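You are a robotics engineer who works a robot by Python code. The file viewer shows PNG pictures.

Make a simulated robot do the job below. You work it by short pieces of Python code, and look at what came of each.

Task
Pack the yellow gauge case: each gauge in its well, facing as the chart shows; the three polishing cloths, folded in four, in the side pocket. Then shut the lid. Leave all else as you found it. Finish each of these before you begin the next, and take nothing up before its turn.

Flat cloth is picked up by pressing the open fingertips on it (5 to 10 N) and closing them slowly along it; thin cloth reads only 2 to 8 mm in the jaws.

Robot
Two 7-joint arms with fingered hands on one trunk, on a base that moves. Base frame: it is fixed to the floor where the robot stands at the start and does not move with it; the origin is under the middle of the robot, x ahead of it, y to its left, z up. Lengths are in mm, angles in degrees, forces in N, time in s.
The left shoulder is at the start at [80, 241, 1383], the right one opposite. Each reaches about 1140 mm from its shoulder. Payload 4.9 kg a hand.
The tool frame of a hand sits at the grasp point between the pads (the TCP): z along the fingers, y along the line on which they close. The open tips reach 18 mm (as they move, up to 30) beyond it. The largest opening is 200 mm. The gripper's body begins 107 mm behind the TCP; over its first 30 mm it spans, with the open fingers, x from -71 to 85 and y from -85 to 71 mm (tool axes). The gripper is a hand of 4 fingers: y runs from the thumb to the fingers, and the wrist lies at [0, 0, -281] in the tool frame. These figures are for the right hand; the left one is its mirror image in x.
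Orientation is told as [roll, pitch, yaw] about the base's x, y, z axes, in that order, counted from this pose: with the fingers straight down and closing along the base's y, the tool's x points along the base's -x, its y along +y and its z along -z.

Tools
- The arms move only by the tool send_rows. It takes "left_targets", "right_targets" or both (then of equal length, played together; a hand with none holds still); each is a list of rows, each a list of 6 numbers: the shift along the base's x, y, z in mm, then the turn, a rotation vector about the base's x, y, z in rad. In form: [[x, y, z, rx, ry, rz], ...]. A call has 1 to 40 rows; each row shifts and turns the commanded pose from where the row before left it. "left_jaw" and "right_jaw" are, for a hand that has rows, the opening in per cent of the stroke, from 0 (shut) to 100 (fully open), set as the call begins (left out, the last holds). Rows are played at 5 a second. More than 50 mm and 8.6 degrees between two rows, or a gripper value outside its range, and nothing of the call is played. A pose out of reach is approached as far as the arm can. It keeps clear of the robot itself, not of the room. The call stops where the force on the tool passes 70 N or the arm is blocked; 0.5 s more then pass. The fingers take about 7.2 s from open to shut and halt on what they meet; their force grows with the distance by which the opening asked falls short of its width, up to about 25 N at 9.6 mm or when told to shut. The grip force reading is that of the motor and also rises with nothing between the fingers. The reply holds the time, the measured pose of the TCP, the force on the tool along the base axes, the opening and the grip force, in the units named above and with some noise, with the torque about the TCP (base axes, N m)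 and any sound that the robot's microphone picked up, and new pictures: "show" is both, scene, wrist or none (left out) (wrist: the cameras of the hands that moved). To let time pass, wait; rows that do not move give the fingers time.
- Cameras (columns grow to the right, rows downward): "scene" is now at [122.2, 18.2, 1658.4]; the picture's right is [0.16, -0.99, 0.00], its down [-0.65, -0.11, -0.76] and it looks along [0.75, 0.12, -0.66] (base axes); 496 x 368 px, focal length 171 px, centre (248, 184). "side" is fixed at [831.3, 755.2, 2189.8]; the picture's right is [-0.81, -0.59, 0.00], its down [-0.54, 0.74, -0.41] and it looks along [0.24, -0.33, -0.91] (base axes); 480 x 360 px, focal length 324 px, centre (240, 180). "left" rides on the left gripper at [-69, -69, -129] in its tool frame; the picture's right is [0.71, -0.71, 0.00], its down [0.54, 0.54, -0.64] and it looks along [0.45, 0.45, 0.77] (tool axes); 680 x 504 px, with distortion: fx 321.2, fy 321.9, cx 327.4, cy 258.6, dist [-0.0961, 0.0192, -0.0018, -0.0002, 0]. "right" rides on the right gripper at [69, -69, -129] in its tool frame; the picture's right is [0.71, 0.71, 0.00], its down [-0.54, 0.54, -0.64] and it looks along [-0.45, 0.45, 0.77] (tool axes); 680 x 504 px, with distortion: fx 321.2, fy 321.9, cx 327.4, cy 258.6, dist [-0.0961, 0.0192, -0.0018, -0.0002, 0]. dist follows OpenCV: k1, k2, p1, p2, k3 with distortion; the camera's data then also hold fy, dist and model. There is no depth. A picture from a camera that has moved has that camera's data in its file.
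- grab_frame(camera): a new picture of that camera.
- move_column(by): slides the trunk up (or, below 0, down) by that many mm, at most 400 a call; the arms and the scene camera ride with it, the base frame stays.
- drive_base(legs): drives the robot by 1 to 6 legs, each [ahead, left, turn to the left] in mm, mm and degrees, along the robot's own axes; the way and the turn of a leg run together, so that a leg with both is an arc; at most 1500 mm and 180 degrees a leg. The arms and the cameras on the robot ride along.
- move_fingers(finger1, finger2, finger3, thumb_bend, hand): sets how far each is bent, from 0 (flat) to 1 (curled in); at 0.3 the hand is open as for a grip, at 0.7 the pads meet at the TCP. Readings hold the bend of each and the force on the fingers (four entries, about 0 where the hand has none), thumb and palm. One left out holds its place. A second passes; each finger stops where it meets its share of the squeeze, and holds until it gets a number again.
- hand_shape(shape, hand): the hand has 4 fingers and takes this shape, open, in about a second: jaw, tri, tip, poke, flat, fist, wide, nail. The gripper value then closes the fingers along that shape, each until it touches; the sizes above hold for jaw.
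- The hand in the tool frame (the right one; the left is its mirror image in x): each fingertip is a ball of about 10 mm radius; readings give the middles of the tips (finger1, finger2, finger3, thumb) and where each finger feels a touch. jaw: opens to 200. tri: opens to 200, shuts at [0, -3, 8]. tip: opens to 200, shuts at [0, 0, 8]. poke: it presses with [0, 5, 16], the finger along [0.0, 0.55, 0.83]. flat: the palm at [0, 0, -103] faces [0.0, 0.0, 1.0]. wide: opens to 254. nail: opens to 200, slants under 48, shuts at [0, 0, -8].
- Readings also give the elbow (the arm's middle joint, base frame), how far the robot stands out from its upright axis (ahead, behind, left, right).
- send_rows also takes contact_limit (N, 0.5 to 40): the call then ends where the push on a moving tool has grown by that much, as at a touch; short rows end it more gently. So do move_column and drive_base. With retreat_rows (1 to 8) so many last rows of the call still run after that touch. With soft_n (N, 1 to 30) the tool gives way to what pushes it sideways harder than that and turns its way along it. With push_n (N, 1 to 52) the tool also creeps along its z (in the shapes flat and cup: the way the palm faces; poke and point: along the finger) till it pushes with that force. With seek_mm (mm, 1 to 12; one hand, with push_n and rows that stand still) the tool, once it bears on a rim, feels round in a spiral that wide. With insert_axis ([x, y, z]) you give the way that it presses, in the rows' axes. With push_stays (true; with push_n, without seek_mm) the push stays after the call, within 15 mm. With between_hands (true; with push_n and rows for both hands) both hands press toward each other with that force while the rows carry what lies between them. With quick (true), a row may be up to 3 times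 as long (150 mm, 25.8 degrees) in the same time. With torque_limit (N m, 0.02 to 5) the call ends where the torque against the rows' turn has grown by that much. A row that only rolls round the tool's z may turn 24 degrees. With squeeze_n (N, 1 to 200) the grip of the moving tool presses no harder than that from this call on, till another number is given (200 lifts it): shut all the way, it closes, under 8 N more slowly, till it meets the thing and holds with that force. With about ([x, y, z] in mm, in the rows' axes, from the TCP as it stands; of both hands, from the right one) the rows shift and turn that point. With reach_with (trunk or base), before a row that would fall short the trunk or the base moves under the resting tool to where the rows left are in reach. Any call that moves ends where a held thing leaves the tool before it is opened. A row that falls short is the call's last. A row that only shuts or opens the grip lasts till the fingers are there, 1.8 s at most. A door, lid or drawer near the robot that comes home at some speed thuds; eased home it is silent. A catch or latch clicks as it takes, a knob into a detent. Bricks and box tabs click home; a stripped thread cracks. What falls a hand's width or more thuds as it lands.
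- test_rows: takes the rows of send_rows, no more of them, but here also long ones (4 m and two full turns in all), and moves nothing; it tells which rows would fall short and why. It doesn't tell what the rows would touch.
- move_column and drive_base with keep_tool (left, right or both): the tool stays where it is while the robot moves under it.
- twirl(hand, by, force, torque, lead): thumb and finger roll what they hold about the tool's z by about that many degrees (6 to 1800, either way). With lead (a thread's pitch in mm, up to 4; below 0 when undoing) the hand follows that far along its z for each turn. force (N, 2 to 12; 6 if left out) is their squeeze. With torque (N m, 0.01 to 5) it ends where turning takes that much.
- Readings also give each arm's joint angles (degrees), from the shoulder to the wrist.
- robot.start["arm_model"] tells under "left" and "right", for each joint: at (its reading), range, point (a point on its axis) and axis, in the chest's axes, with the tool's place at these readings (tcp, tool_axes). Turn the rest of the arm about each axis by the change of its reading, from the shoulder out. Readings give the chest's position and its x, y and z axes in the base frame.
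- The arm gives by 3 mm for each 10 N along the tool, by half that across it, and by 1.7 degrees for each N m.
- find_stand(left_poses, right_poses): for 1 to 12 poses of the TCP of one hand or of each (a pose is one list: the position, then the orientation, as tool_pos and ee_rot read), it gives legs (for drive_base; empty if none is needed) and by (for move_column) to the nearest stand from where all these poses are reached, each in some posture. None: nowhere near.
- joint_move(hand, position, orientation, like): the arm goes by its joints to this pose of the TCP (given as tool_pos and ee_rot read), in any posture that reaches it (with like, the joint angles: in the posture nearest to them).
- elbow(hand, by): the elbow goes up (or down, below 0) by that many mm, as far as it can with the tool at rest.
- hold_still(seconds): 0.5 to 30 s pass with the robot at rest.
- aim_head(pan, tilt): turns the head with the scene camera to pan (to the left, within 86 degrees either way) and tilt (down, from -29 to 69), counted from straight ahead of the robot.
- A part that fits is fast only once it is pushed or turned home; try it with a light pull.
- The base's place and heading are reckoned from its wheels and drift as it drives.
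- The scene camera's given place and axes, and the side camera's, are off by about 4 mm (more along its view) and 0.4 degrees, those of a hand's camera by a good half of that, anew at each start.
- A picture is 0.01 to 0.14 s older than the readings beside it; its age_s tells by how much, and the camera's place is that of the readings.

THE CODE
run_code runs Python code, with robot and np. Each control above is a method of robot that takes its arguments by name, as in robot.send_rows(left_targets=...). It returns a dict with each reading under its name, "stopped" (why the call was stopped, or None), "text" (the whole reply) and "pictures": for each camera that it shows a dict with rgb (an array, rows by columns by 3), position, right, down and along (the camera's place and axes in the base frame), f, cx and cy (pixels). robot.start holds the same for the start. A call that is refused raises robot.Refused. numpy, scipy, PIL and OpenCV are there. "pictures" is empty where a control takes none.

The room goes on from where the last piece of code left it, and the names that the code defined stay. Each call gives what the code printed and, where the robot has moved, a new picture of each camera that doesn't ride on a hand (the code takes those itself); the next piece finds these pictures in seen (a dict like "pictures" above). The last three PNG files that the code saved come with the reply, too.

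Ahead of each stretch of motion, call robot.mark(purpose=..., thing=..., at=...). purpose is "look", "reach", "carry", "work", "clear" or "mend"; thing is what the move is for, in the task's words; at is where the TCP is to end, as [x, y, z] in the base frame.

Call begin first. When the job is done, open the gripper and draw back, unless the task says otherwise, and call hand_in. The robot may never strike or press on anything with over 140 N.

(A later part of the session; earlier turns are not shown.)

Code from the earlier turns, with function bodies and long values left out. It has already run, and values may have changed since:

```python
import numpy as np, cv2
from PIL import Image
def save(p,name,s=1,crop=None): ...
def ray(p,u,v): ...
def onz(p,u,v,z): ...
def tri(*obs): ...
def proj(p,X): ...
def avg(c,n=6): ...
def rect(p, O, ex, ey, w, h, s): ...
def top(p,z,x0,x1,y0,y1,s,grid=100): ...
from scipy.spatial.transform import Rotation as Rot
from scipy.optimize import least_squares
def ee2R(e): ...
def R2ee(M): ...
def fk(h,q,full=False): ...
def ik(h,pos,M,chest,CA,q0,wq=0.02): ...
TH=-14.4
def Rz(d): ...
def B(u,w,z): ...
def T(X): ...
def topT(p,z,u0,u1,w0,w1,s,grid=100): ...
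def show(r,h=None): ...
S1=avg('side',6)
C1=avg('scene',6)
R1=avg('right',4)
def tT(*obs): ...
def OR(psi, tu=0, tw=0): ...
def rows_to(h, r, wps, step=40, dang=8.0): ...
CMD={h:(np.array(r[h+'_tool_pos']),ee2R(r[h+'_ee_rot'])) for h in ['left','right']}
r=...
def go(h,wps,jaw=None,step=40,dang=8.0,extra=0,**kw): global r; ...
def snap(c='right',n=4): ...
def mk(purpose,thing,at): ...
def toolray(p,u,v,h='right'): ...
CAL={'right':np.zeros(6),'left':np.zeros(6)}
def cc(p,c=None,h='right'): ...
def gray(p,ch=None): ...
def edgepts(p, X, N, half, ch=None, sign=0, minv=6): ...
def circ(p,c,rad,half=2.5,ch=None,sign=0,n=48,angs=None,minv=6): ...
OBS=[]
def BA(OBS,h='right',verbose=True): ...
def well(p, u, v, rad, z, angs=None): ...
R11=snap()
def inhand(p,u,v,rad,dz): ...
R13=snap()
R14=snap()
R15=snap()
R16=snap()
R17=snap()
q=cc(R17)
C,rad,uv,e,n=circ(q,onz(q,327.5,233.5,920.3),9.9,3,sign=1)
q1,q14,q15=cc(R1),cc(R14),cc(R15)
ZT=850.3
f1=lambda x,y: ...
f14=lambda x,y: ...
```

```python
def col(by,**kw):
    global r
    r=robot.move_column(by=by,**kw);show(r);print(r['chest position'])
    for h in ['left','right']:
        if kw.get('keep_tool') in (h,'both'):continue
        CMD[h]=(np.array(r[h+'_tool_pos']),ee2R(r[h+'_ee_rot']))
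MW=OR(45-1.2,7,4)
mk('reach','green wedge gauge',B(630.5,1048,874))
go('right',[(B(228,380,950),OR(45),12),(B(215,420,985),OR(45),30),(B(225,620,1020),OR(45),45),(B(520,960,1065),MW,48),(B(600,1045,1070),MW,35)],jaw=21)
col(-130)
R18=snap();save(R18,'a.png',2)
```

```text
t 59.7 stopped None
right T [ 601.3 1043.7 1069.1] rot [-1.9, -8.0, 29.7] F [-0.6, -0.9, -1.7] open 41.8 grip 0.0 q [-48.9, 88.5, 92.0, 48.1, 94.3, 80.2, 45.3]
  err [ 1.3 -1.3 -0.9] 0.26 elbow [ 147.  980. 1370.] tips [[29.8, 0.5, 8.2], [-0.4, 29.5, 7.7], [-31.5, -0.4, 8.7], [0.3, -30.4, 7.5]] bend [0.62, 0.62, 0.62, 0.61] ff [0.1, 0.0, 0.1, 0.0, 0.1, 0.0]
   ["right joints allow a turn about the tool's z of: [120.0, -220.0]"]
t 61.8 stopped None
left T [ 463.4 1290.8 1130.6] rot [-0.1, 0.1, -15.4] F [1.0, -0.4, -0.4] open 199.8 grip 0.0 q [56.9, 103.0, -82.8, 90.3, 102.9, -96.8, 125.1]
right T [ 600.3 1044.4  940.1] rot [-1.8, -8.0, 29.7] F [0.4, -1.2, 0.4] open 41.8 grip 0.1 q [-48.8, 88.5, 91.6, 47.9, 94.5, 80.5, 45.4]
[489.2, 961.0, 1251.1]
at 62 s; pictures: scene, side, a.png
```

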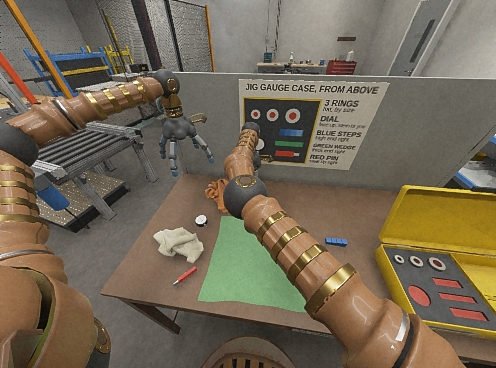

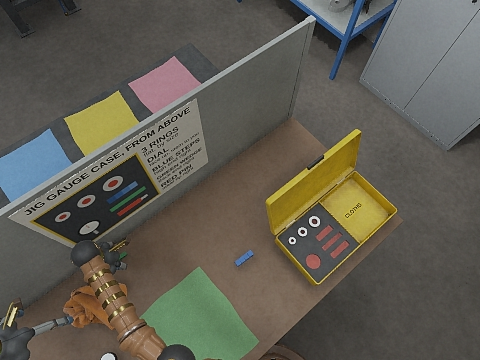

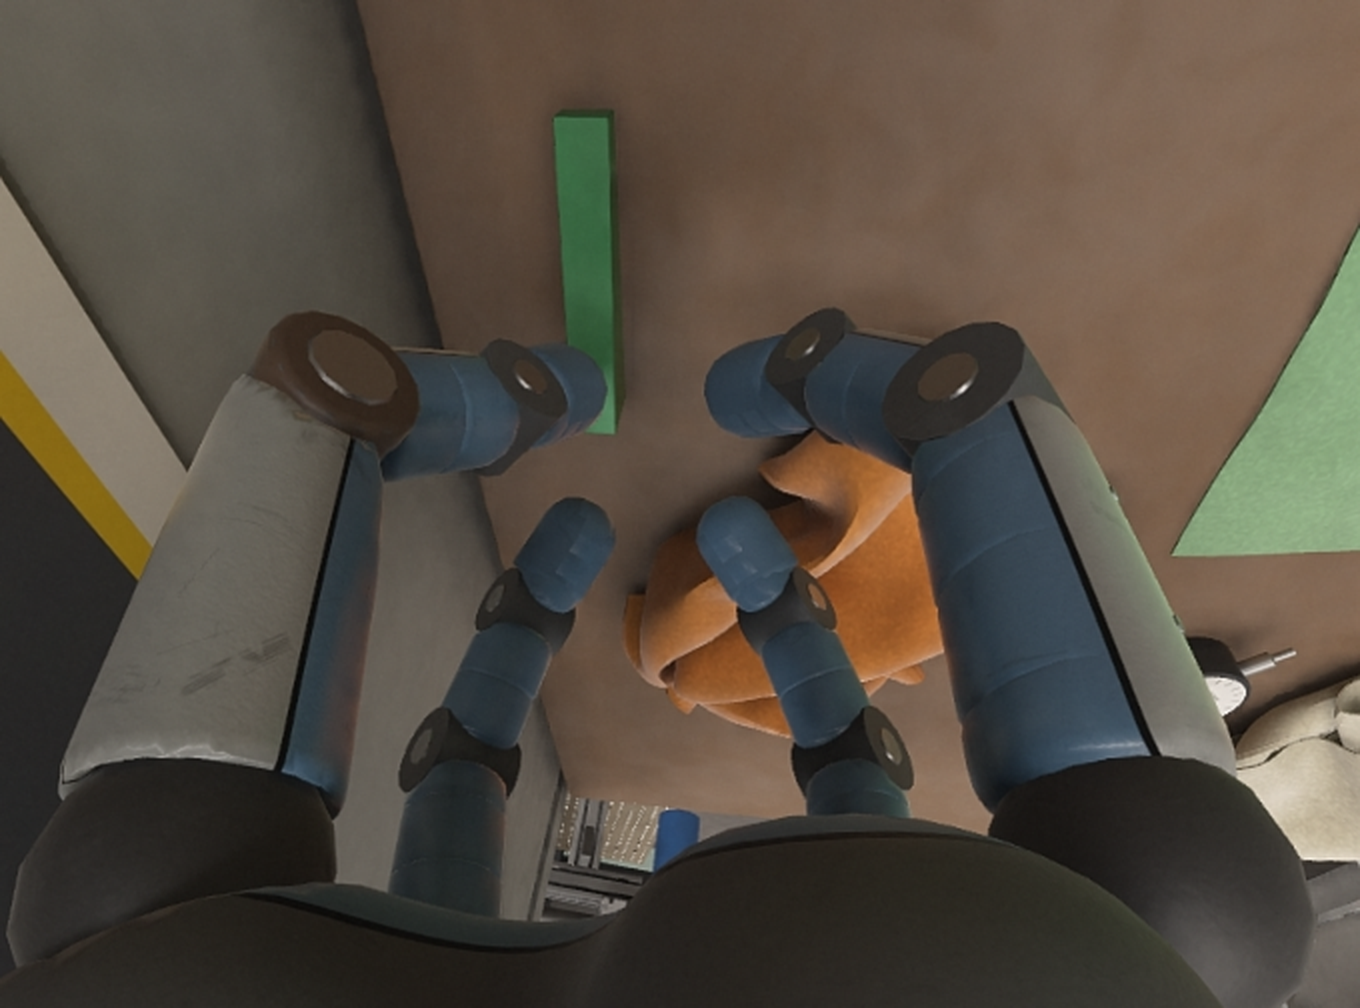

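```python
for nm,ps in [('wtn',[(R1,*f1(272,226)),(R14,*f14(217,91)),(R18,608/2,117/2)]),('wtf',[(R1,*f1(210,279)),(R14,*f14(113,94)),(R18,554/2,116/2)]),('wbn',[(R1,*f1(272,195)),(R14,*f14(261,73)),(R18,613/2,109/2)]),('wTn',[(R1,*f1(671,590)),(R15,22,303.5),(R18,615/2,434/2)]),('wBn',[(R1,*f1(661,497)),(R15,45,278),(R18,623/2,400/2)]),('wTf',[(R1,*f1(605,637)),(R14,*f14(369,744))]),('gFL',[(R18,1171/2,556/2)])]:
    for p,u,v in ps:OBS.append((nm,p,np.array([u,v]),0.6))
CAL['right'],LM=BA(OBS)
q=cc(R18)
print('foot',T(onz(q,400/2,180/2,850.5)),T(onz(q,500/2,545/2,850.5)))
C2=avg('scene',12)
save(C2,'a.png',12,(275,315,355,350))
Image.fromarray(rect(C2,B(-12,850,870),Rz(TH)@[0,-1,0],[0,0,-1],300,80,4)).save('b.png')
```

```text
cal [-0.57 -0.11  0.25  0.13  0.04  0.09] sd [1.21 1.55 1.66 0.1  0.1  0.08] cost 4.7
small [382.4 737.1 871.9] [1.  1.1 2.2]
mid [ 426.3 1029.6  872.3] [1.2 1.3 2.2]
gFR [398.1 780.  852.1] [1.1 1.5 2.4]
gFL [ 380.3 1143.1  853.3] [1.4 2.  2.5]
st1 [298.  659.7 871.3] [1.6 1.2 2.9]
st2 [318.8 658.5 871. ] [1.5 1.2 3.3]
mw [229.4 377.6 908.7] [1.2 1.2 2.8]
dw [118.7 422.6 908.2] [1.4 1.5 2.6]
wwNL [119.3 358.3 908.8] [1.6 1.2 2.7]
wwFL [136.1 358.5 907.4] [1.5 1.2 2.8]
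pwNL [ 74.7 353.4 908.4] [2.1 1.3 3.1]
pwFL [ 95.8 353.6 906.6] [1.8 1.2 2.7]
gNR [ 37.3 769.3 852.3] [1.4 1.5 2.3]
big [164.9 656.5 871.8] [1.2 1.1 2.1]
smallin [229.2 433.9 920.3] [1.2 2.3 3. ]
swNL [160.  348.5 908.2] [1.3 1.2 2.4]
swFL [183.4 348.4 908.4] [1.2 1.2 2.4]
wtn [621.  978.  862.5] [1.5 1.2 2.6]
wtf [636.2 977.5 863.3] [1.6 1.2 2.7]
wbn [621.2 977.8 853. ] [1.5 1.2 2.7]
wTn [ 622.9 1077.7  876.4] [1.5 1.4 2.3]
wBn [ 623.9 1078.7  851.9] [1.6 1.4 2.4]
wTf [ 638.3 1076.8  877.6] [4.6 2.2 4.6]
foot [693.73070224 997.63905713 850.5       ] [ 692.14814903 1170.14058278  850.5       ]
at 62 s; pictures: a.png, b.png
```

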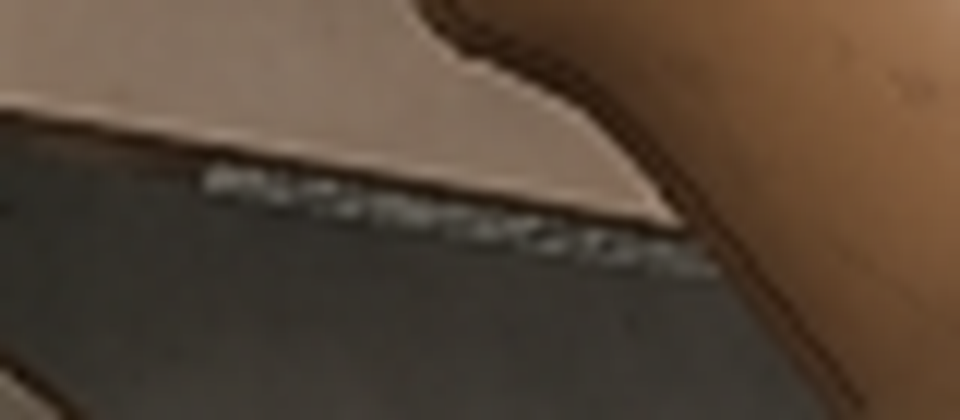

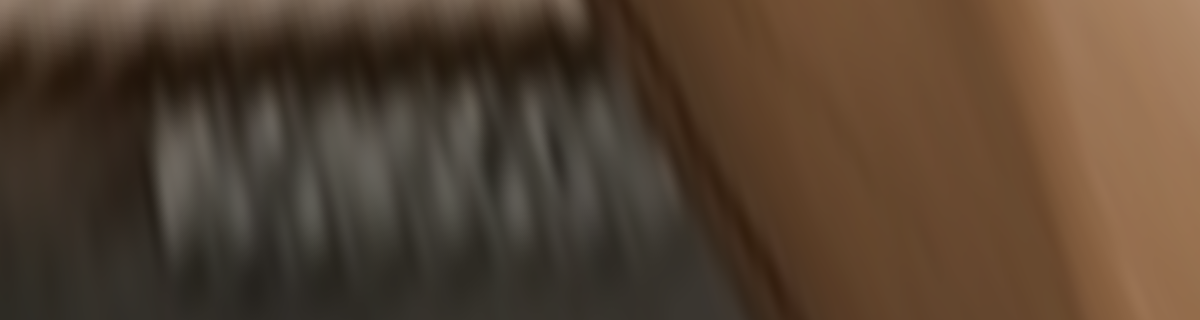

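```python
go('right',[(B(626.5,1046,908),MW,14),(B(629,1047.1,875.4),MW,7)],contact_limit=7)
R19=snap();save(R19,'a.png',2)
```

```text
t 65.9 stopped None
right T [ 628.6 1047.6  875.7] rot [-1.9, -7.8, 29.2] F [2.2, -0.6, -0.4] open 41.8 grip 0.1 q [-39.7, 84.0, 92.0, 29.9, 94.4, 76.1, 54.6]
  err [-0.4  0.5  0.3] 0.33 elbow [ 190.  922. 1204.] tips [[29.8, 0.5, 8.2], [-0.4, 29.5, 7.7], [-31.5, -0.4, 8.7], [0.3, -30.4, 7.5]] bend [0.62, 0.62, 0.62, 0.61] ff [0.0, 0.1, 0.1, 0.0, 0.0, 0.0]
   ["right joints allow a turn about the tool's z of: [110.0, -230.0]"]
at 66 s; pictures: scene, side, a.png
```

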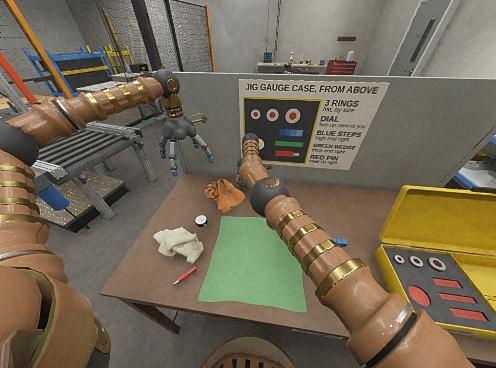

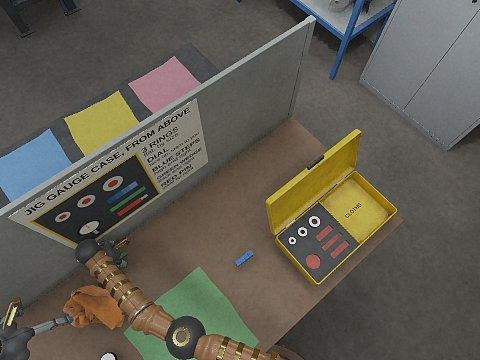

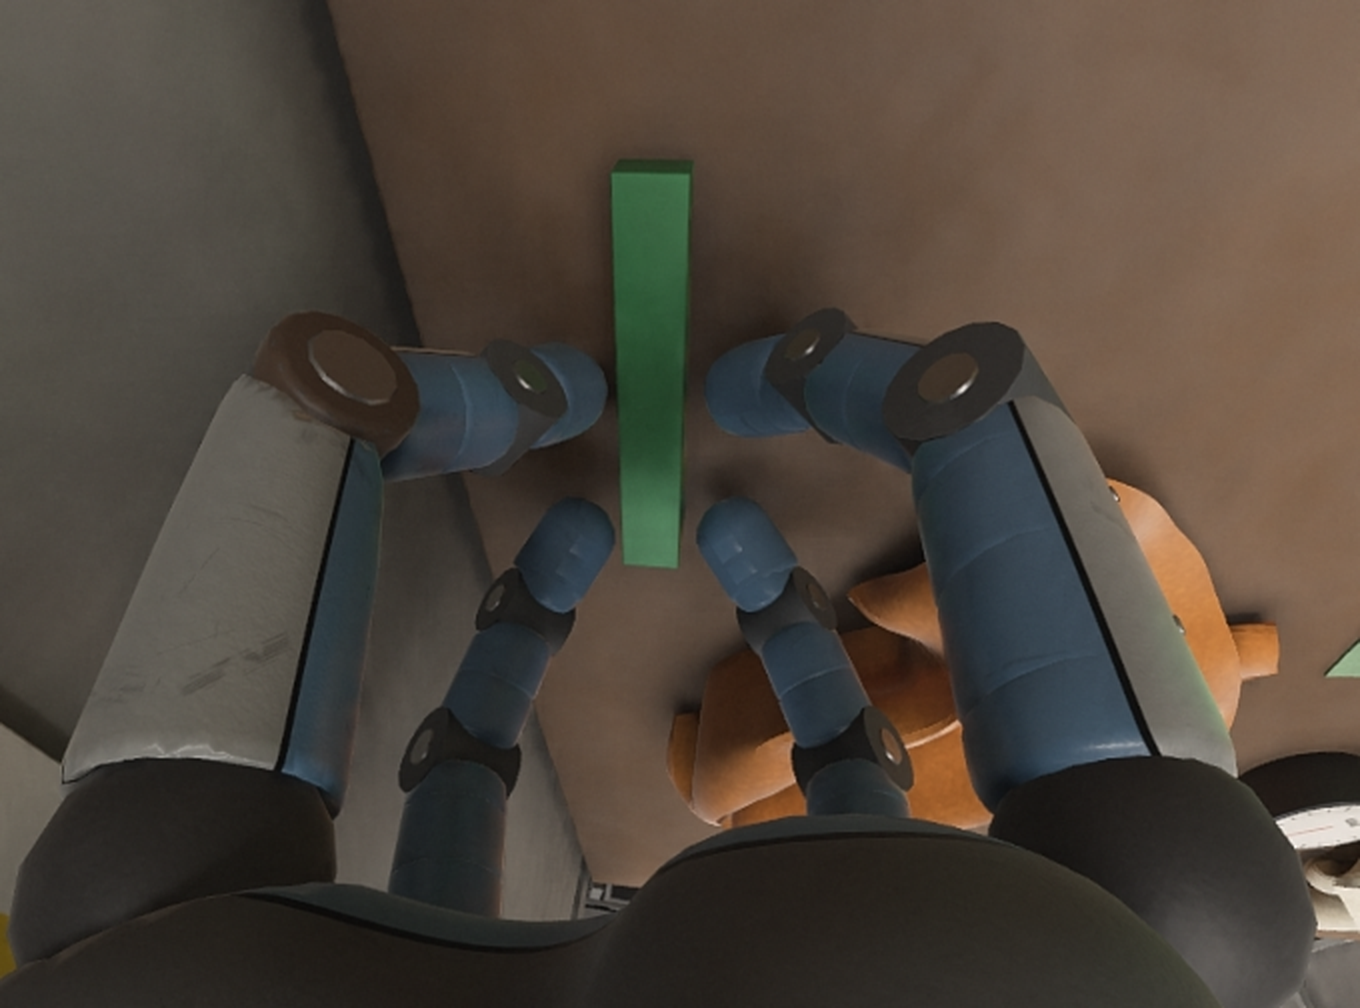

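```python
for nm,u,v in [('wtn',689,174),('wtf',612,172),('wbn',693,160),('wTn',677,569),('wTf',624,565)]:OBS.append((nm,R19,np.array([u/2,v/2]),0.5))
CAL['right'],LM=BA(OBS,verbose=False)
for k in ['wtn','wtf','wbn','wTn','wTf','wBn']:print(k,T(LM[k]).round(1))
go('right',[(B(629.5,1047.6,874.4),MW)],jaw=0,squeeze_n=10,extra=2)
R20=snap()
mk('carry','green wedge gauge',B(127.8,288,928))
go('right',[(B(622,1046,895),MW,8),(B(595,1035,915),MW,15)])
R21=snap();save(R20,'b.png',1.5);save(R21,'a.png',2)
```

```text
wtn [621.2 978.3 862. ]
wtf [636.3 977.8 862.8]
wbn [621.1 978.1 852.8]
wTn [ 622.9 1077.9  876.2]
wTf [ 637.9 1076.7  877.3]
wBn [ 623.9 1078.9  851.7]
t 66.9 stopped None
right T [ 628.6 1048.4  875.5] rot [-1.9, -7.7, 29.3] F [1.6, -0.7, -1.4] open 24.6 grip 10.5 q [-39.5, 84.0, 91.9, 29.3, 94.3, 76.1, 55.0]
  err [-0.9  0.8  1.1] 0.26 elbow [ 190.  920. 1204.] tips [[22.2, 0.4, 8.9], [1.0, 21.4, 8.7], [-23.5, -0.3, 8.9], [0.6, -24.6, 9.5]] bend [0.65, 0.65, 0.65, 0.65] ff [2.1, 1.9, 2.2, 0.1, 1.9, 0.1]
   ["right joints allow a turn about the tool's z of: [110.0, -230.0]"]
t 68.6 stopped None
right T [ 593.2 1034.9  915.9] rot [-2.3, -7.6, 29.3] F [2.6, -0.7, -1.7] open 27.0 grip 9.7 q [-50.2, 87.0, 92.5, 51.2, 94.9, 79.0, 43.8]
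  err [-1.8 -0.1  0.9] 0.48 elbow [ 139.  988. 1227.] tips [[20.0, 1.0, 7.3], [2.3, 20.0, 6.0], [-19.8, -1.5, 6.9], [0.6, -22.0, 7.6]] bend [0.66, 0.67, 0.66, 0.64] ff [10.4, 8.4, 9.3, 0.0, 9.5, 0.1]
   ["right joints allow a turn about the tool's z of: [120.0, -220.0]"]
at 69 s; pictures: scene, side, b.png, a.png
```

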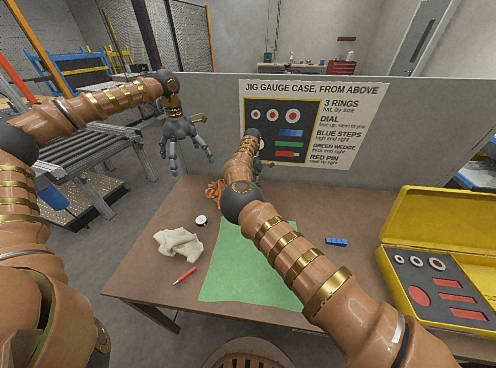

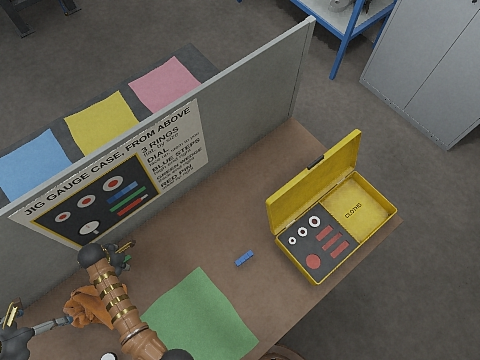

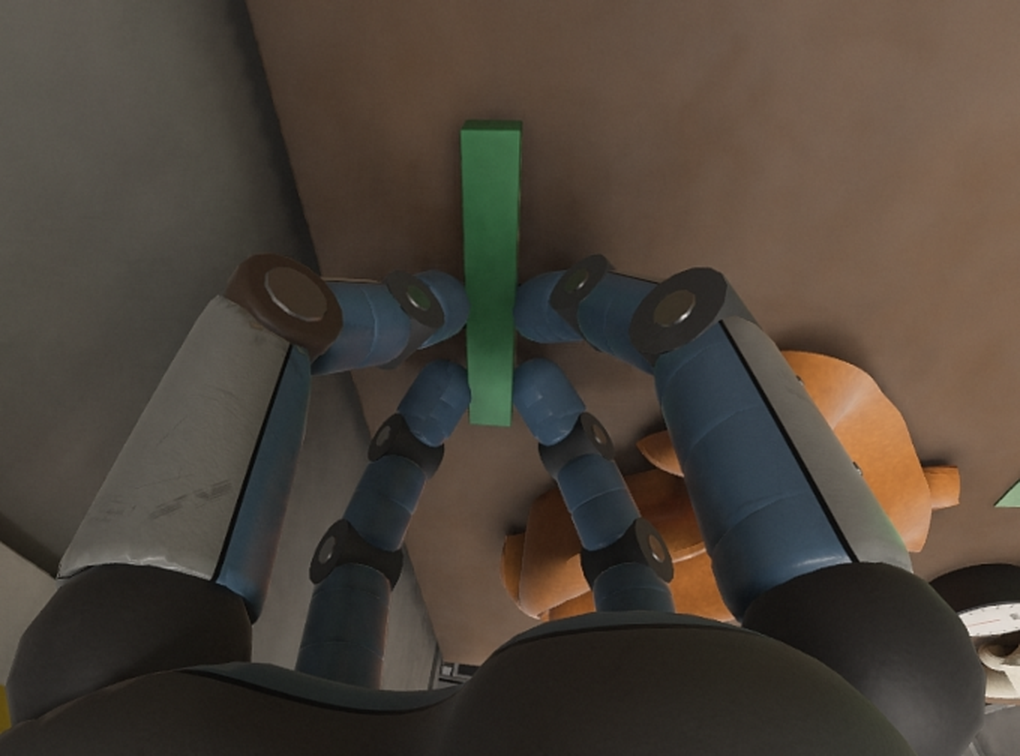

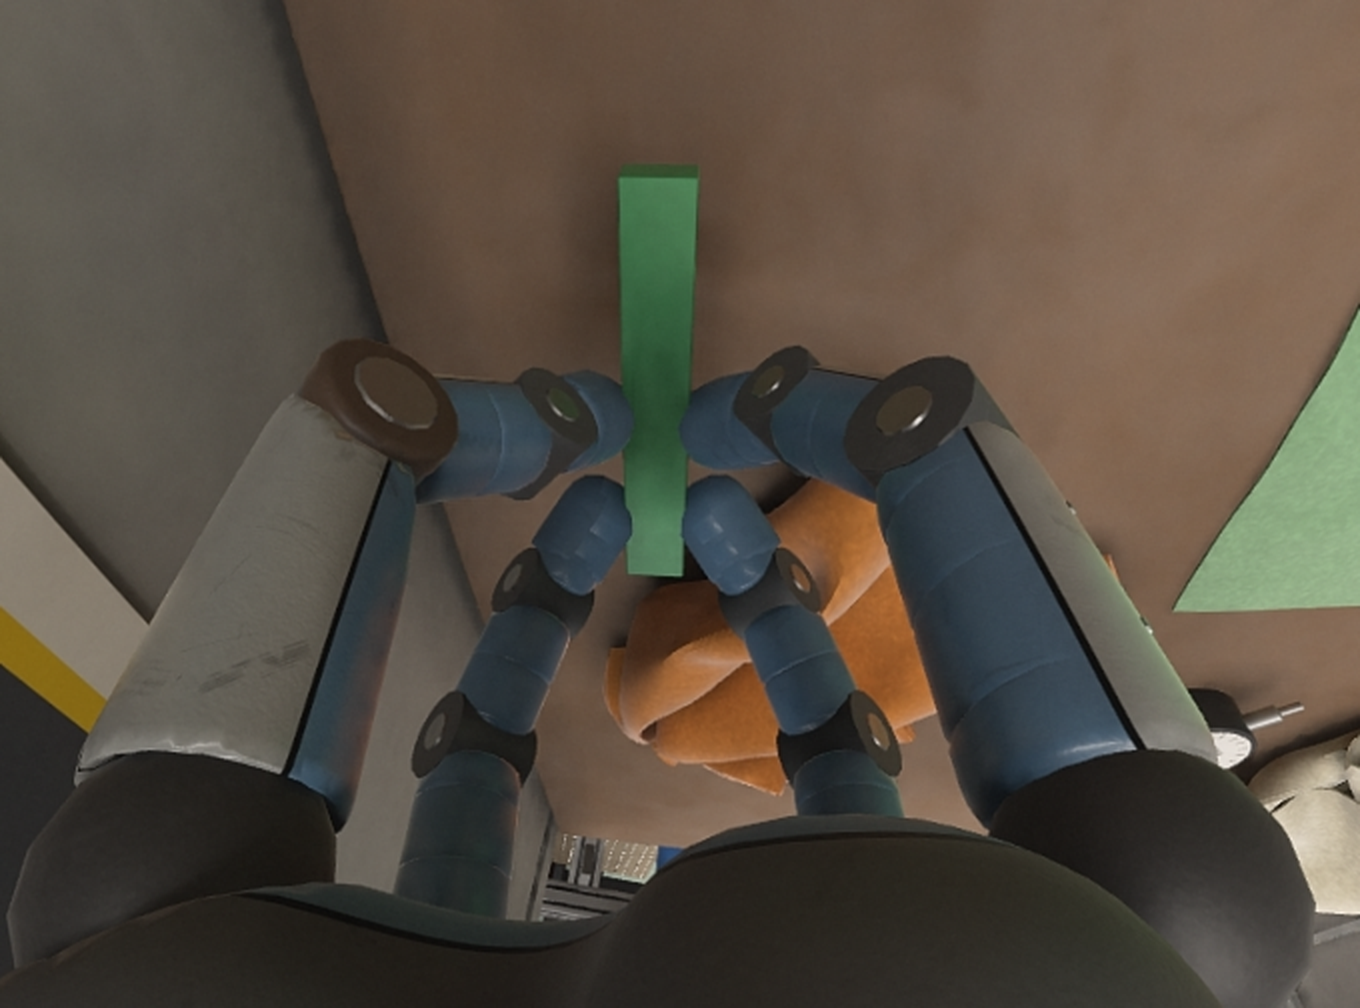

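```python
def pose(p,h='right'): return np.array(p['r'][h+'_tool_pos']),ee2R(p['r'][h+'_ee_rot'])
def held(p0,P3,p1,uvs,sig=(1.5,1.5,1.0,2,2,2)):
    # points P3 (base frame, lying as in picture p0) -> their places in the tool frame, as seen in picture p1
    t0,M0=pose(p0);t1,M1=pose(p1);Pt=(np.array(P3)-t0)@M0;q=cc(p1)
    def mv(x):return Pt@Rot.from_rotvec(np.radians(x[3:])).as_matrix().T+x[:3]
    def f(x):return np.r_[((proj(q,mv(x)@M1.T+t1)-np.array(uvs))/0.5).ravel(),x/np.array(sig)]
    s=least_squares(f,np.zeros(6));print('moved in hand',s.x.round(2),'res px',(s.fun[:-6]*0.5).round(1))
    Rm=Rot.from_rotvec(np.radians(s.x[3:])).as_matrix()
    return lambda X:((np.asarray(X)-t0)@M0)@Rm.T+s.x[:3], Rm@M0.T
ks=['wtn','wtf','wbn','wTn','wTf']
H,HR=held(R19,[LM[k] for k in ks],R21,np.array([(698,180),(619,178),(699,166),(682,576),(629,573)])/2)
thin=(LM['wtn']+LM['wtf'])/2;thick=(LM['wTn']+LM['wTf'])/2;ax=thick-thin;ax[2]=0;ang=np.degrees(np.arctan2(ax[1],ax[0]))-TH
cen=(thin+thick)/2;cen[2]=852.2;print(ang,T(cen),np.linalg.norm(ax))
def placepose(H,HR,cen,turn,target,roll=np.eye(3)):
    Robj=roll@Rz(turn);M=Robj@HR.T
    return target-M@H(cen),M
roll=Rot.from_rotvec(Rz(TH)@np.radians([0,-4.5,0])).as_matrix()
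pW,MW2=placepose(H,HR,cen,-90-ang,B(127.8,307.6,905.5),roll)
print(T(pW),Rz(TH).T@MW2[:,2], [(T(pW+MW2@np.array(t)).round(1)) for t in r['right_fingertips']])
col(130)
wps=[(B(430,860,1030),OR(15,5,2),45),(B(230,600,1010),OR(-60,0,0),40),(B(140,400,990),OR(-118,-1,-3),35),(pW+[0,0,45],MW2,30)]
print(len(rows_to('right',None,wps)),robot.test_rows(right_targets=rows_to('right',None,wps))['text'])
```

```text
moved in hand [ 0.34  1.9  -1.51  0.36 -1.33  0.17] res px [-0.5 -0.   0.3  0.   0.2  0.1  0.1 -0.1 -0.1 -0.1]
89.04169155445607 [ 629.5760252  1027.69332202  852.2       ] 99.26664375201133
[125.64509951 288.69577959 927.48925652] [-0.02093816 -0.05985082 -0.99798771] [array([140.5, 301.5, 919.1]), array([141.2, 275.7, 921.9]), array([110.3, 275.5, 921.7]), array([110.5, 304.3, 919.3])]
t 70.7 stopped None
left T [ 465.1 1291.3 1259.2] rot [-0.1, 0.1, -15.4] F [0.3, 0.9, -0.7] open 199.8 grip 0.0 q [56.9, 102.9, -83.1, 90.4, 102.9, -96.5, 125.1]
right T [ 593.4 1035.1 1045.1] rot [-2.2, -7.5, 29.3] F [0.3, 0.1, -1.9] open 27.8 grip 10.1 q [-50.3, 86.5, 91.7, 51.3, 95.7, 79.3, 43.8]
[490.7, 961.3, 1383.3]
28 every row is in reach
right fingertips at the last pose, as now bent (base frame): [[718.0, 262.0, 965.0], [711.0, 236.0, 966.0], [683.0, 244.0, 968.0], [690.0, 271.0, 965.0]]
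at 71 s; pictures: scene, side
```

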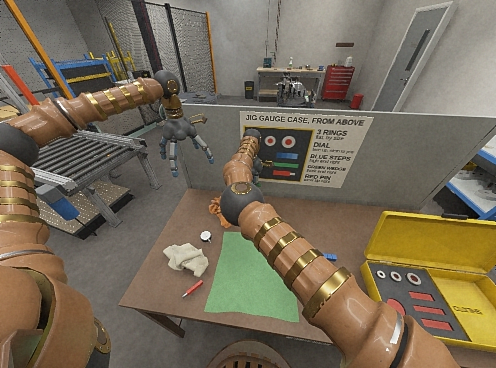

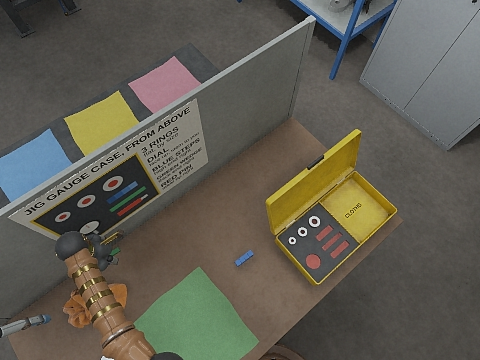

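```python
go('right',wps,extra=1)
R22=snap();save(R22,'a.png',2)
```

```text
t 77.7 stopped None
right T [127.4 289.2 973. ] rot [1.7, -3.9, -149.9] F [-0.1, -0.5, -0.3] open 26.7 grip 10.1 q [-8.7, 83.2, 103.3, 120.4, 103.2, 78.0, 111.0]
  err [1.7 0.5 0.5] 0.65 elbow [ 260.  696. 1320.] tips [[20.2, 2.3, 7.2], [1.0, 19.9, 7.3], [-20.2, -1.4, 7.1], [-0.2, -21.6, 6.5]] bend [0.66, 0.66, 0.66, 0.64] ff [11.0, 10.3, 10.3, 0.1, 11.1, 0.0]
   ["right joints allow a turn about the tool's z of: [60.0, -300.0]"]
at 78 s; pictures: scene, side, a.png
```

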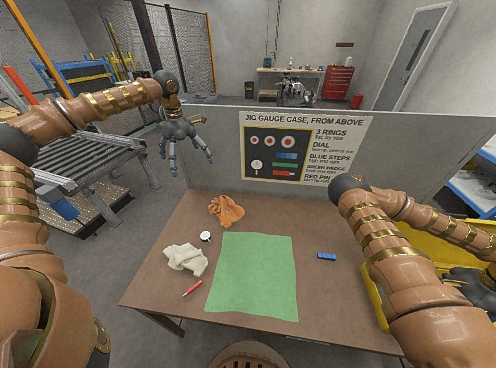

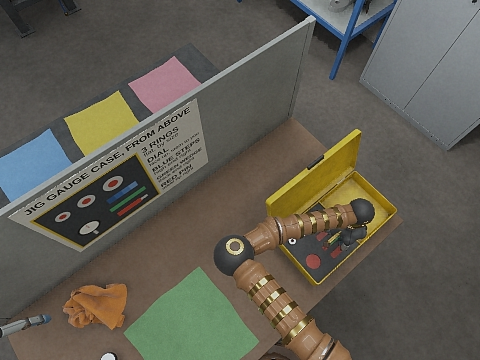

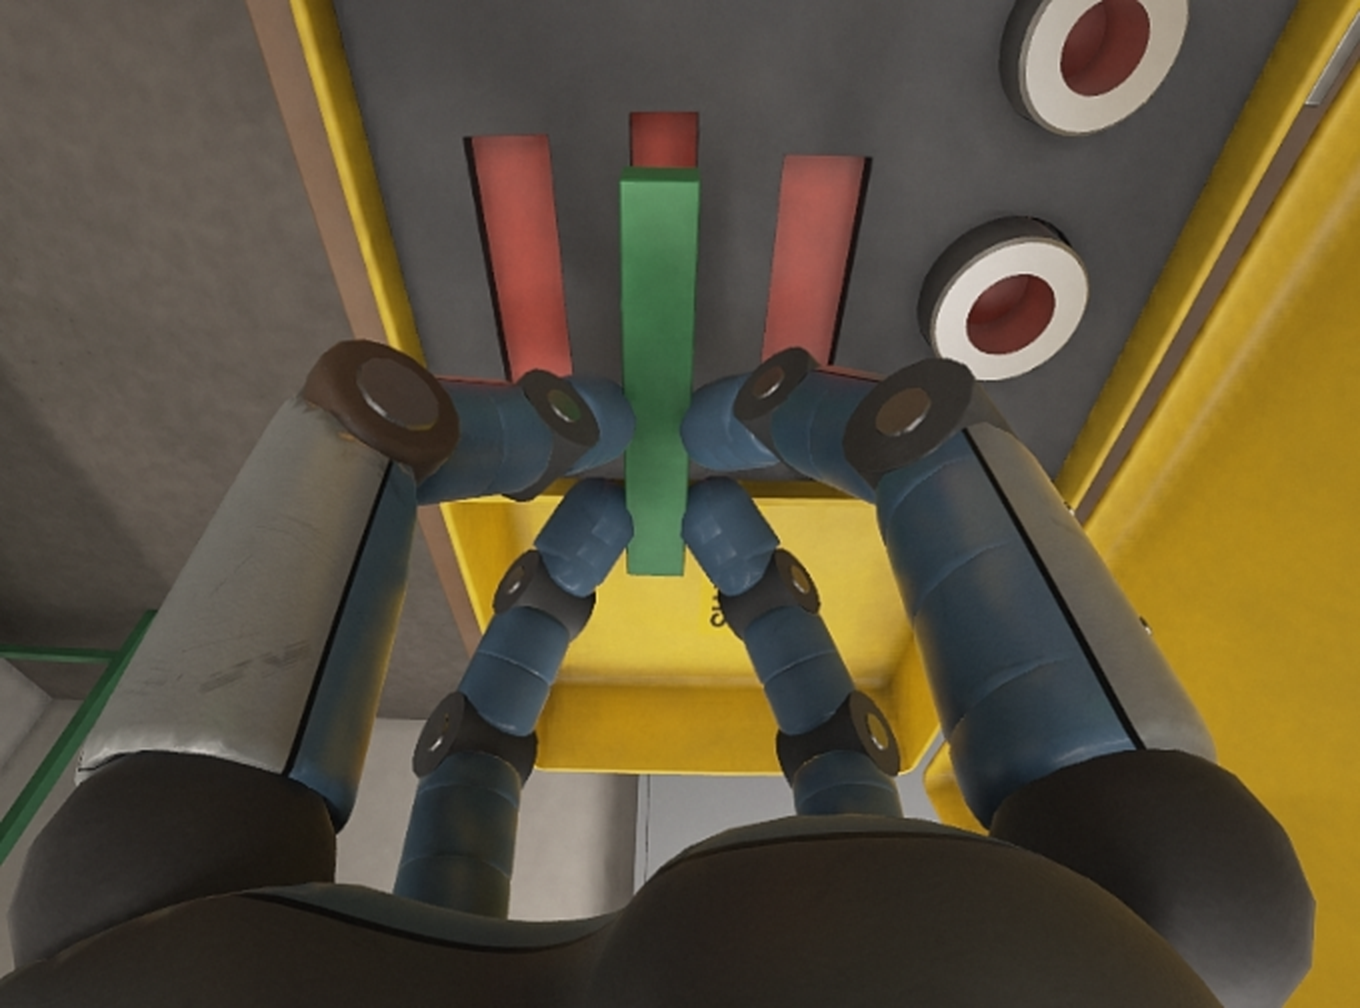

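```python
for nm,u,v in [('wwNL',628.5,112.5),('wwFL',700,112),('pwNL',463,137),('pwFL',548,134),('swNL',783,154),('swFL',873,157)]:OBS.append((nm,R22,np.array([u/2,v/2]),0.5))
for p,u,v in [(R22,1010,314),(R13,655,467),(R16,490*4/3,119*4/3)]:
    q=cc(p);C_,rad,uv,e,n=circ(q,onz(q,u/2,v/2,920.3),12.8,3,sign=1);OBS.append(('bigin',p,uv,0.25));print(T(C_).round(1),rad)
for p,u,v in [(R22,1105,46),(R17,655,467)]:
    q=cc(p);C_,rad,uv,e,n=circ(q,onz(q,u/2,v/2,920.3),9.8,3,sign=1);OBS.append(('midin',p,uv,0.3));print(T(C_).round(1),rad)
CAL['right'],LM=BA(OBS)
H,HR=held(R19,[LM[k] for k in ks],R22,np.array([(699,182),(620,181),(700,167),(683,576),(628,574)])/2)
t1,M1=pose(R22)
for k in ks+['wBn']:print(k,T(t1+M1@H(LM[k])).round(1))
q=cc(R11);print([T(onz(q,u/2,v/2,LM['swNL'][2])).round(1) for u,v in [(808,221),(890,222),(974,191),(1032,192),(1094,213),(1163,217)]])
```

```text
[229.7 311.7 920.3] 12.829366470616844
[229.7 309.8 920.3] 12.817452534150608
[229.8 309.9 920.3] 12.87219548201728
[229.3 379.1 920.3] 9.909137155540044
[229.4 377.3 920.3] 9.826006396196151
cal [-0.87  0.63  1.16  0.15  0.11  0.12] sd [0.43 1.5  1.63 0.09 0.09 0.07] cost 8.1
small [382.5 738.1 871.8] [0.4 0.6 2.4]
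mid [ 426.3 1030.8  871.9] [0.5 0.7 2.4]
gFR [398.1 781.2 851.8] [0.6 1.  2.6]
gFL [ 380.1 1144.3  853.2] [0.9 1.7 2.7]
st1 [298.1 660.7 871.2] [1.1 0.7 3.1]
st2 [318.9 659.5 870.9] [1.1 0.7 3.5]
mw [229.5 378.7 908.6] [0.4 0.4 2.8]
dw [118.9 423.6 908.2] [0.6 0.8 2.6]
wwNL [118.6 359.6 907.6] [0.4 0.3 2.4]
wwFL [136.7 359.6 908.2] [0.4 0.3 2.4]
pwNL [ 74.3 354.5 907.8] [0.7 0.3 2.5]
pwFL [ 97.  354.6 907.9] [0.5 0.3 2.4]
gNR [ 37.2 770.2 852.3] [0.8 1.1 2.5]
big [164.9 657.5 871.7] [0.5 0.5 2.3]
smallin [229.2 435.5 919.5] [0.6 1.8 3. ]
swNL [159.6 349.7 907.2] [0.3 0.3 2.4]
swFL [183.4 349.5 907.9] [0.3 0.3 2.3]
wtn [621.2 979.2 861.7] [0.6 0.5 2.6]
wtf [636.4 978.7 862.4] [0.7 0.5 2.7]
wbn [621.1 979.  852.5] [0.6 0.5 2.7]
wTn [ 622.9 1078.9  875.9] [0.7 0.8 2.4]
wBn [ 623.9 1079.9  851.5] [0.9 0.9 2.6]
wTf [ 637.9 1077.7  877. ] [0.8 0.9 2.5]
bigin [229.8 310.8 920.2] [0.3 0.3 2.3]
midin [229.4 378.1 920.2] [0.4 0.3 2.3]
moved in hand [-0.08  0.44 -1.76  1.35 -1.24  0.32] res px [-0.4  0.1  0.2 -0.4  0.   0.4 -0.3  0.   0.5 -0.3]
wtn [134.9 357.5 961.5]
wtf [119.8 357.8 961.3]
wbn [135.6 357.7 952.3]
wTn [133.8 257.7 975.3]
wTf [118.8 258.8 975.4]
wBn [134.3 256.8 950.8]
[array([183.9, 268.2, 907.2]), array([159.3, 267.9, 907.2]), array([136.2, 258.4, 907.2]), array([118.5, 257.9, 907.2]), array([ 96.8, 262.9, 907.2]), array([ 73.9, 262.9, 907.2])]
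at 78 s; pictures: none, as the robot has not moved
```

```python
thin=(LM['wtn']+LM['wtf'])/2;thick=(LM['wTn']+LM['wTf'])/2;ax=thick-thin;ax[2]=0;ang=np.degrees(np.arctan2(ax[1],ax[0]))-TH
cen=(thin+thick)/2;cen[2]=852.0
pW,MW2=placepose(H,HR,cen,-90-ang,B(127.6,308.8,905),roll)
print(T(pW))
go('right',[(pW+[0,0,18],MW2,12),(pW+[0,0,7],MW2,4)],extra=1)
R23=snap();save(R23,'a.png',3,(170,20,500,330))
t1,M1=pose(R23)
for k in ks+['wBn']:print(k,T(t1+M1@H(LM[k])).round(1))
print('centre',T(t1+M1@H(cen)).round(1))
```

```text
[126.77353735 290.04155961 926.94735887]
t 79.6 stopped None
right T [129.1 290.1 934.1] rot [2.6, -3.5, -149.5] F [0.8, 1.0, 0.4] open 26.2 grip 10.4 q [-8.6, 81.0, 107.2, 119.2, 108.0, 75.6, 110.3]
  err [2.3 0.1 0.2] 0.37 elbow [ 257.  695. 1301.] tips [[20.2, 2.3, 7.2], [1.0, 19.9, 7.3], [-20.2, -1.4, 7.1], [-0.2, -21.6, 6.5]] bend [0.66, 0.66, 0.66, 0.65] ff [10.9, 10.5, 10.2, 0.1, 11.2, 0.0]
   ["right joints allow a turn about the tool's z of: [60.0, -300.0]"]
wtn [136.3 358.4 922.3]
wtf [121.1 358.6 921.9]
wbn [137.1 358.6 913.1]
wTn [135.7 258.8 936.7]
wTf [120.7 259.7 936.6]
wBn [136.6 257.7 912.2]
centre [129.8 308.8 912.1]
at 80 s; pictures: scene, side, a.png
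```

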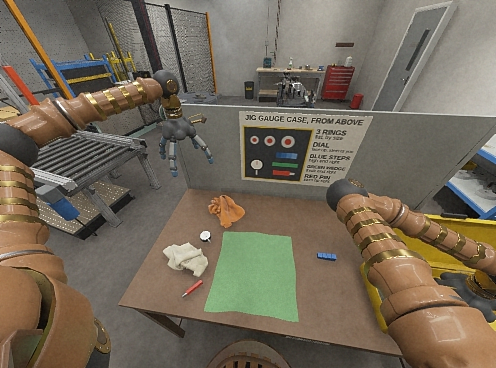

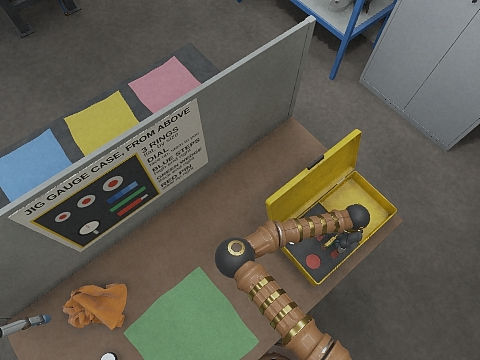

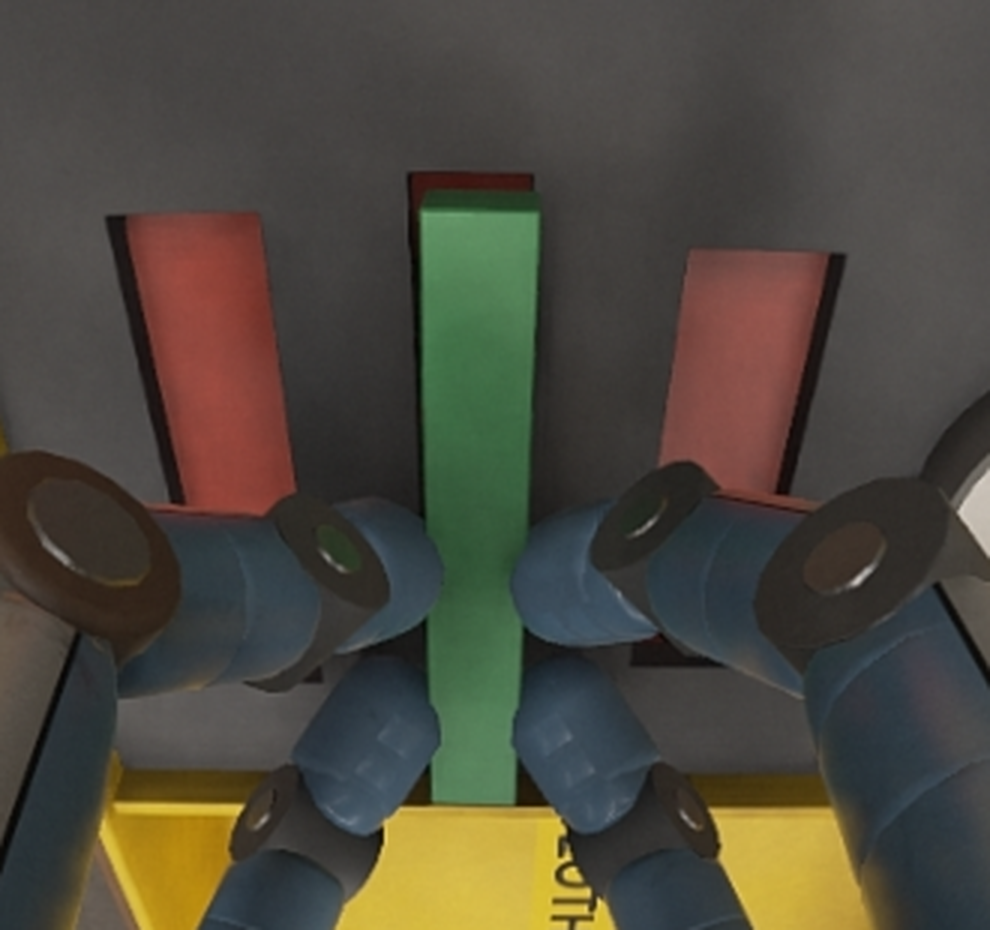

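```python
d=Rz(TH)@np.array([-2.1,0,0])
go('right',[(pW+d+[0,0,5.5],MW2,3),(pW+d+[0,0,5],MW2,3),(pW+d+[0,0,0],MW2,2)],contact_limit=5)
R24=snap();save(R24,'a.png',3,(170,20,500,330))
t1,M1=pose(R24);print('centre',T(t1+M1@H(cen)).round(1))
```

```text
t 81.1 stopped None
right T [127.1 290.1 927.2] rot [2.6, -3.5, -149.5] F [1.5, 1.1, 0.4] open 26.9 grip 9.6 q [-8.5, 80.5, 107.8, 119.0, 108.7, 75.3, 110.0]
  err [2.5 0.1 0.3] 0.37 elbow [ 256.  695. 1297.] tips [[20.2, 2.3, 7.2], [1.0, 19.9, 7.3], [-20.2, -1.4, 7.1], [-0.2, -21.6, 6.5]] bend [0.66, 0.66, 0.66, 0.64] ff [11.3, 10.3, 10.5, 0.0, 11.3, 0.0]
   ["right joints allow a turn about the tool's z of: [60.0, -300.0]"]
centre [127.8 308.9 905.2]
at 81 s; pictures: scene, side, a.png
```

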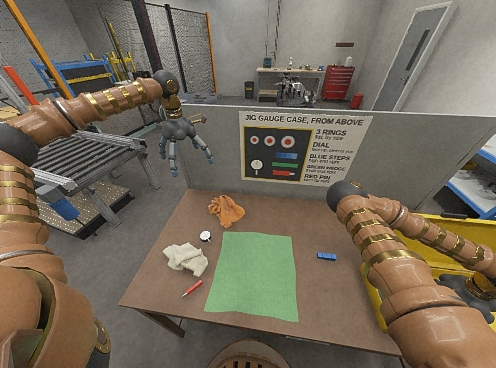

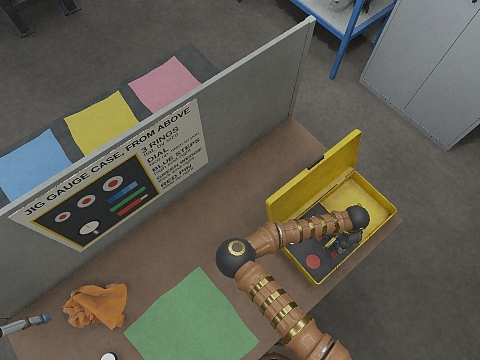

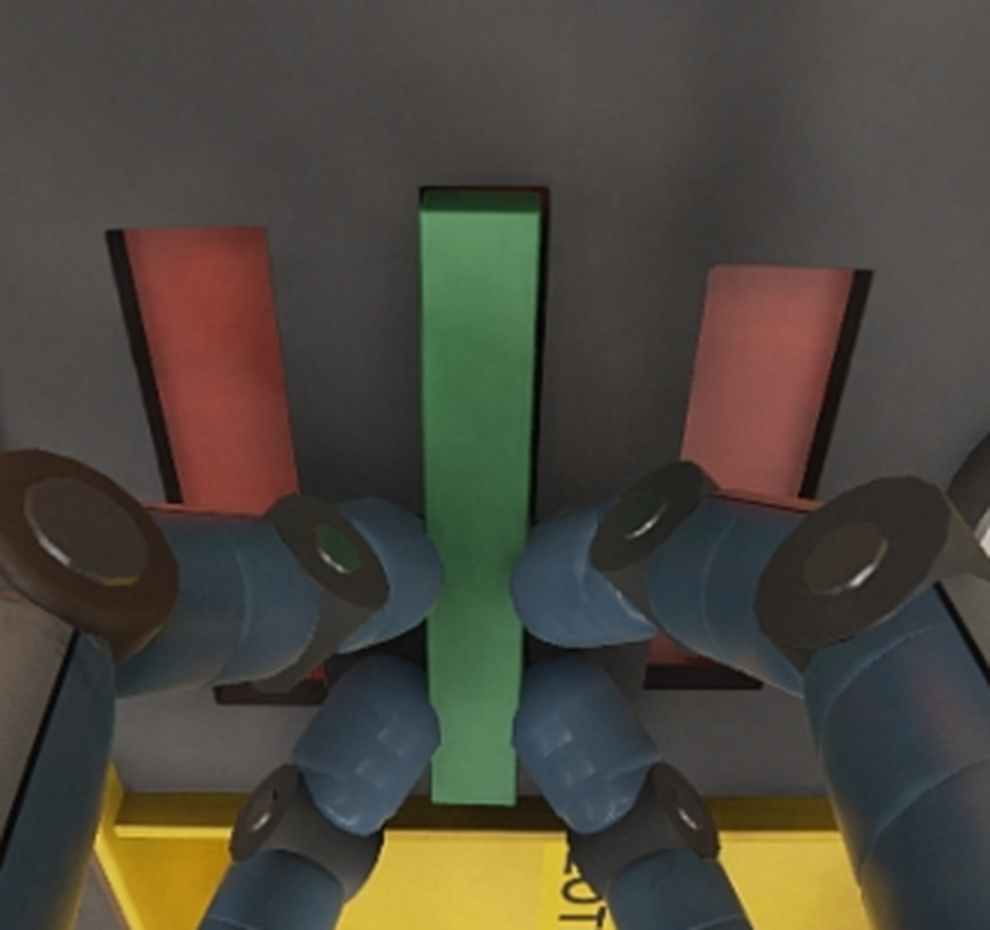

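```python
mk('clear','green wedge gauge',pW+[0,0,40])
go('right',[CMD['right']],jaw=20)
R25=snap();save(R25,'a.png',3,(170,20,500,330))
CH=np.array(r['chest position']);CA=np.array(r['chest axes'])
WQ=np.array([.01,.03,.05,.01,.01,.01,.001])
qB,e=ik('right',B(332,1230,960),OR(95),CH,CA,np.array([-19,67,-84,57,-113,83,70.]),WQ);print(qB.round(),e)
for A in [(380,1150,980),(400,1180,1000),(332,1230,1000),(440,1200,1010)]:
    qA,e=ik('right',B(*A),OR(95),CH,CA,np.array([-70,84,100,70,95,80,0.]),WQ)
    X=np.array([T(CH+CA.T@fk('right',qA+(qB-qA)*s)[0]) for s in np.linspace(0,1,11)])
    print(A,qA.round(),round(e,1));print(X[[2,4,5,6,8]].round().tolist())
```

```text
t 82.3 stopped None
right T [127.1 290.5 927.2] rot [2.6, -3.5, -149.5] F [1.5, 0.8, 1.7] open 39.7 grip 0.1 q [-8.5, 80.5, 107.9, 119.0, 108.7, 75.3, 110.1]
  err [2.5 0.5 0.3] 0.37 elbow [ 256.  695. 1297.] tips [[29.0, -0.4, 6.8], [0.0, 28.6, 8.1], [-29.1, 0.1, 8.1], [0.4, -28.7, 8.0]] bend [0.62, 0.62, 0.62, 0.62] ff [0.1, 0.0, 0.0, 0.1, 0.5, 0.0]
   ["right joints allow a turn about the tool's z of: [60.0, -300.0]"]
[ -17.   73.  -83.   64. -108.   89.   74.] 0.0005687114254198778
(380, 1150, 980) [-75.  85. 100.  71.  91.  79.  -2.] 0.0
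[[532.0, 845.0, 1360.0], [338.0, 850.0, 1768.0], [190.0, 993.0, 1837.0], [81.0, 1173.0, 1776.0], [93.0, 1393.0, 1366.0]]
(400, 1180, 1000) [-72.  87.  99.  62.  89.  80.   3.] 0.0
[[557.0, 856.0, 1370.0], [363.0, 865.0, 1774.0], [218.0, 1009.0, 1838.0], [111.0, 1186.0, 1771.0], [116.0, 1393.0, 1360.0]]
(332, 1230, 1000) [-80.  87.  99.  66.  89.  80.   7.] 0.0
[[525.0, 915.0, 1373.0], [333.0, 893.0, 1776.0], [181.0, 1022.0, 1841.0], [71.0, 1192.0, 1775.0], [89.0, 1399.0, 1364.0]]
(440, 1200, 1010) [-64.  87.  99.  47.  86.  81.  11.] 0.0
[[604.0, 857.0, 1358.0], [423.0, 877.0, 1762.0], [283.0, 1025.0, 1824.0], [176.0, 1199.0, 1755.0], [156.0, 1387.0, 1348.0]]
at 82 s; pictures: scene, side, a.png
```

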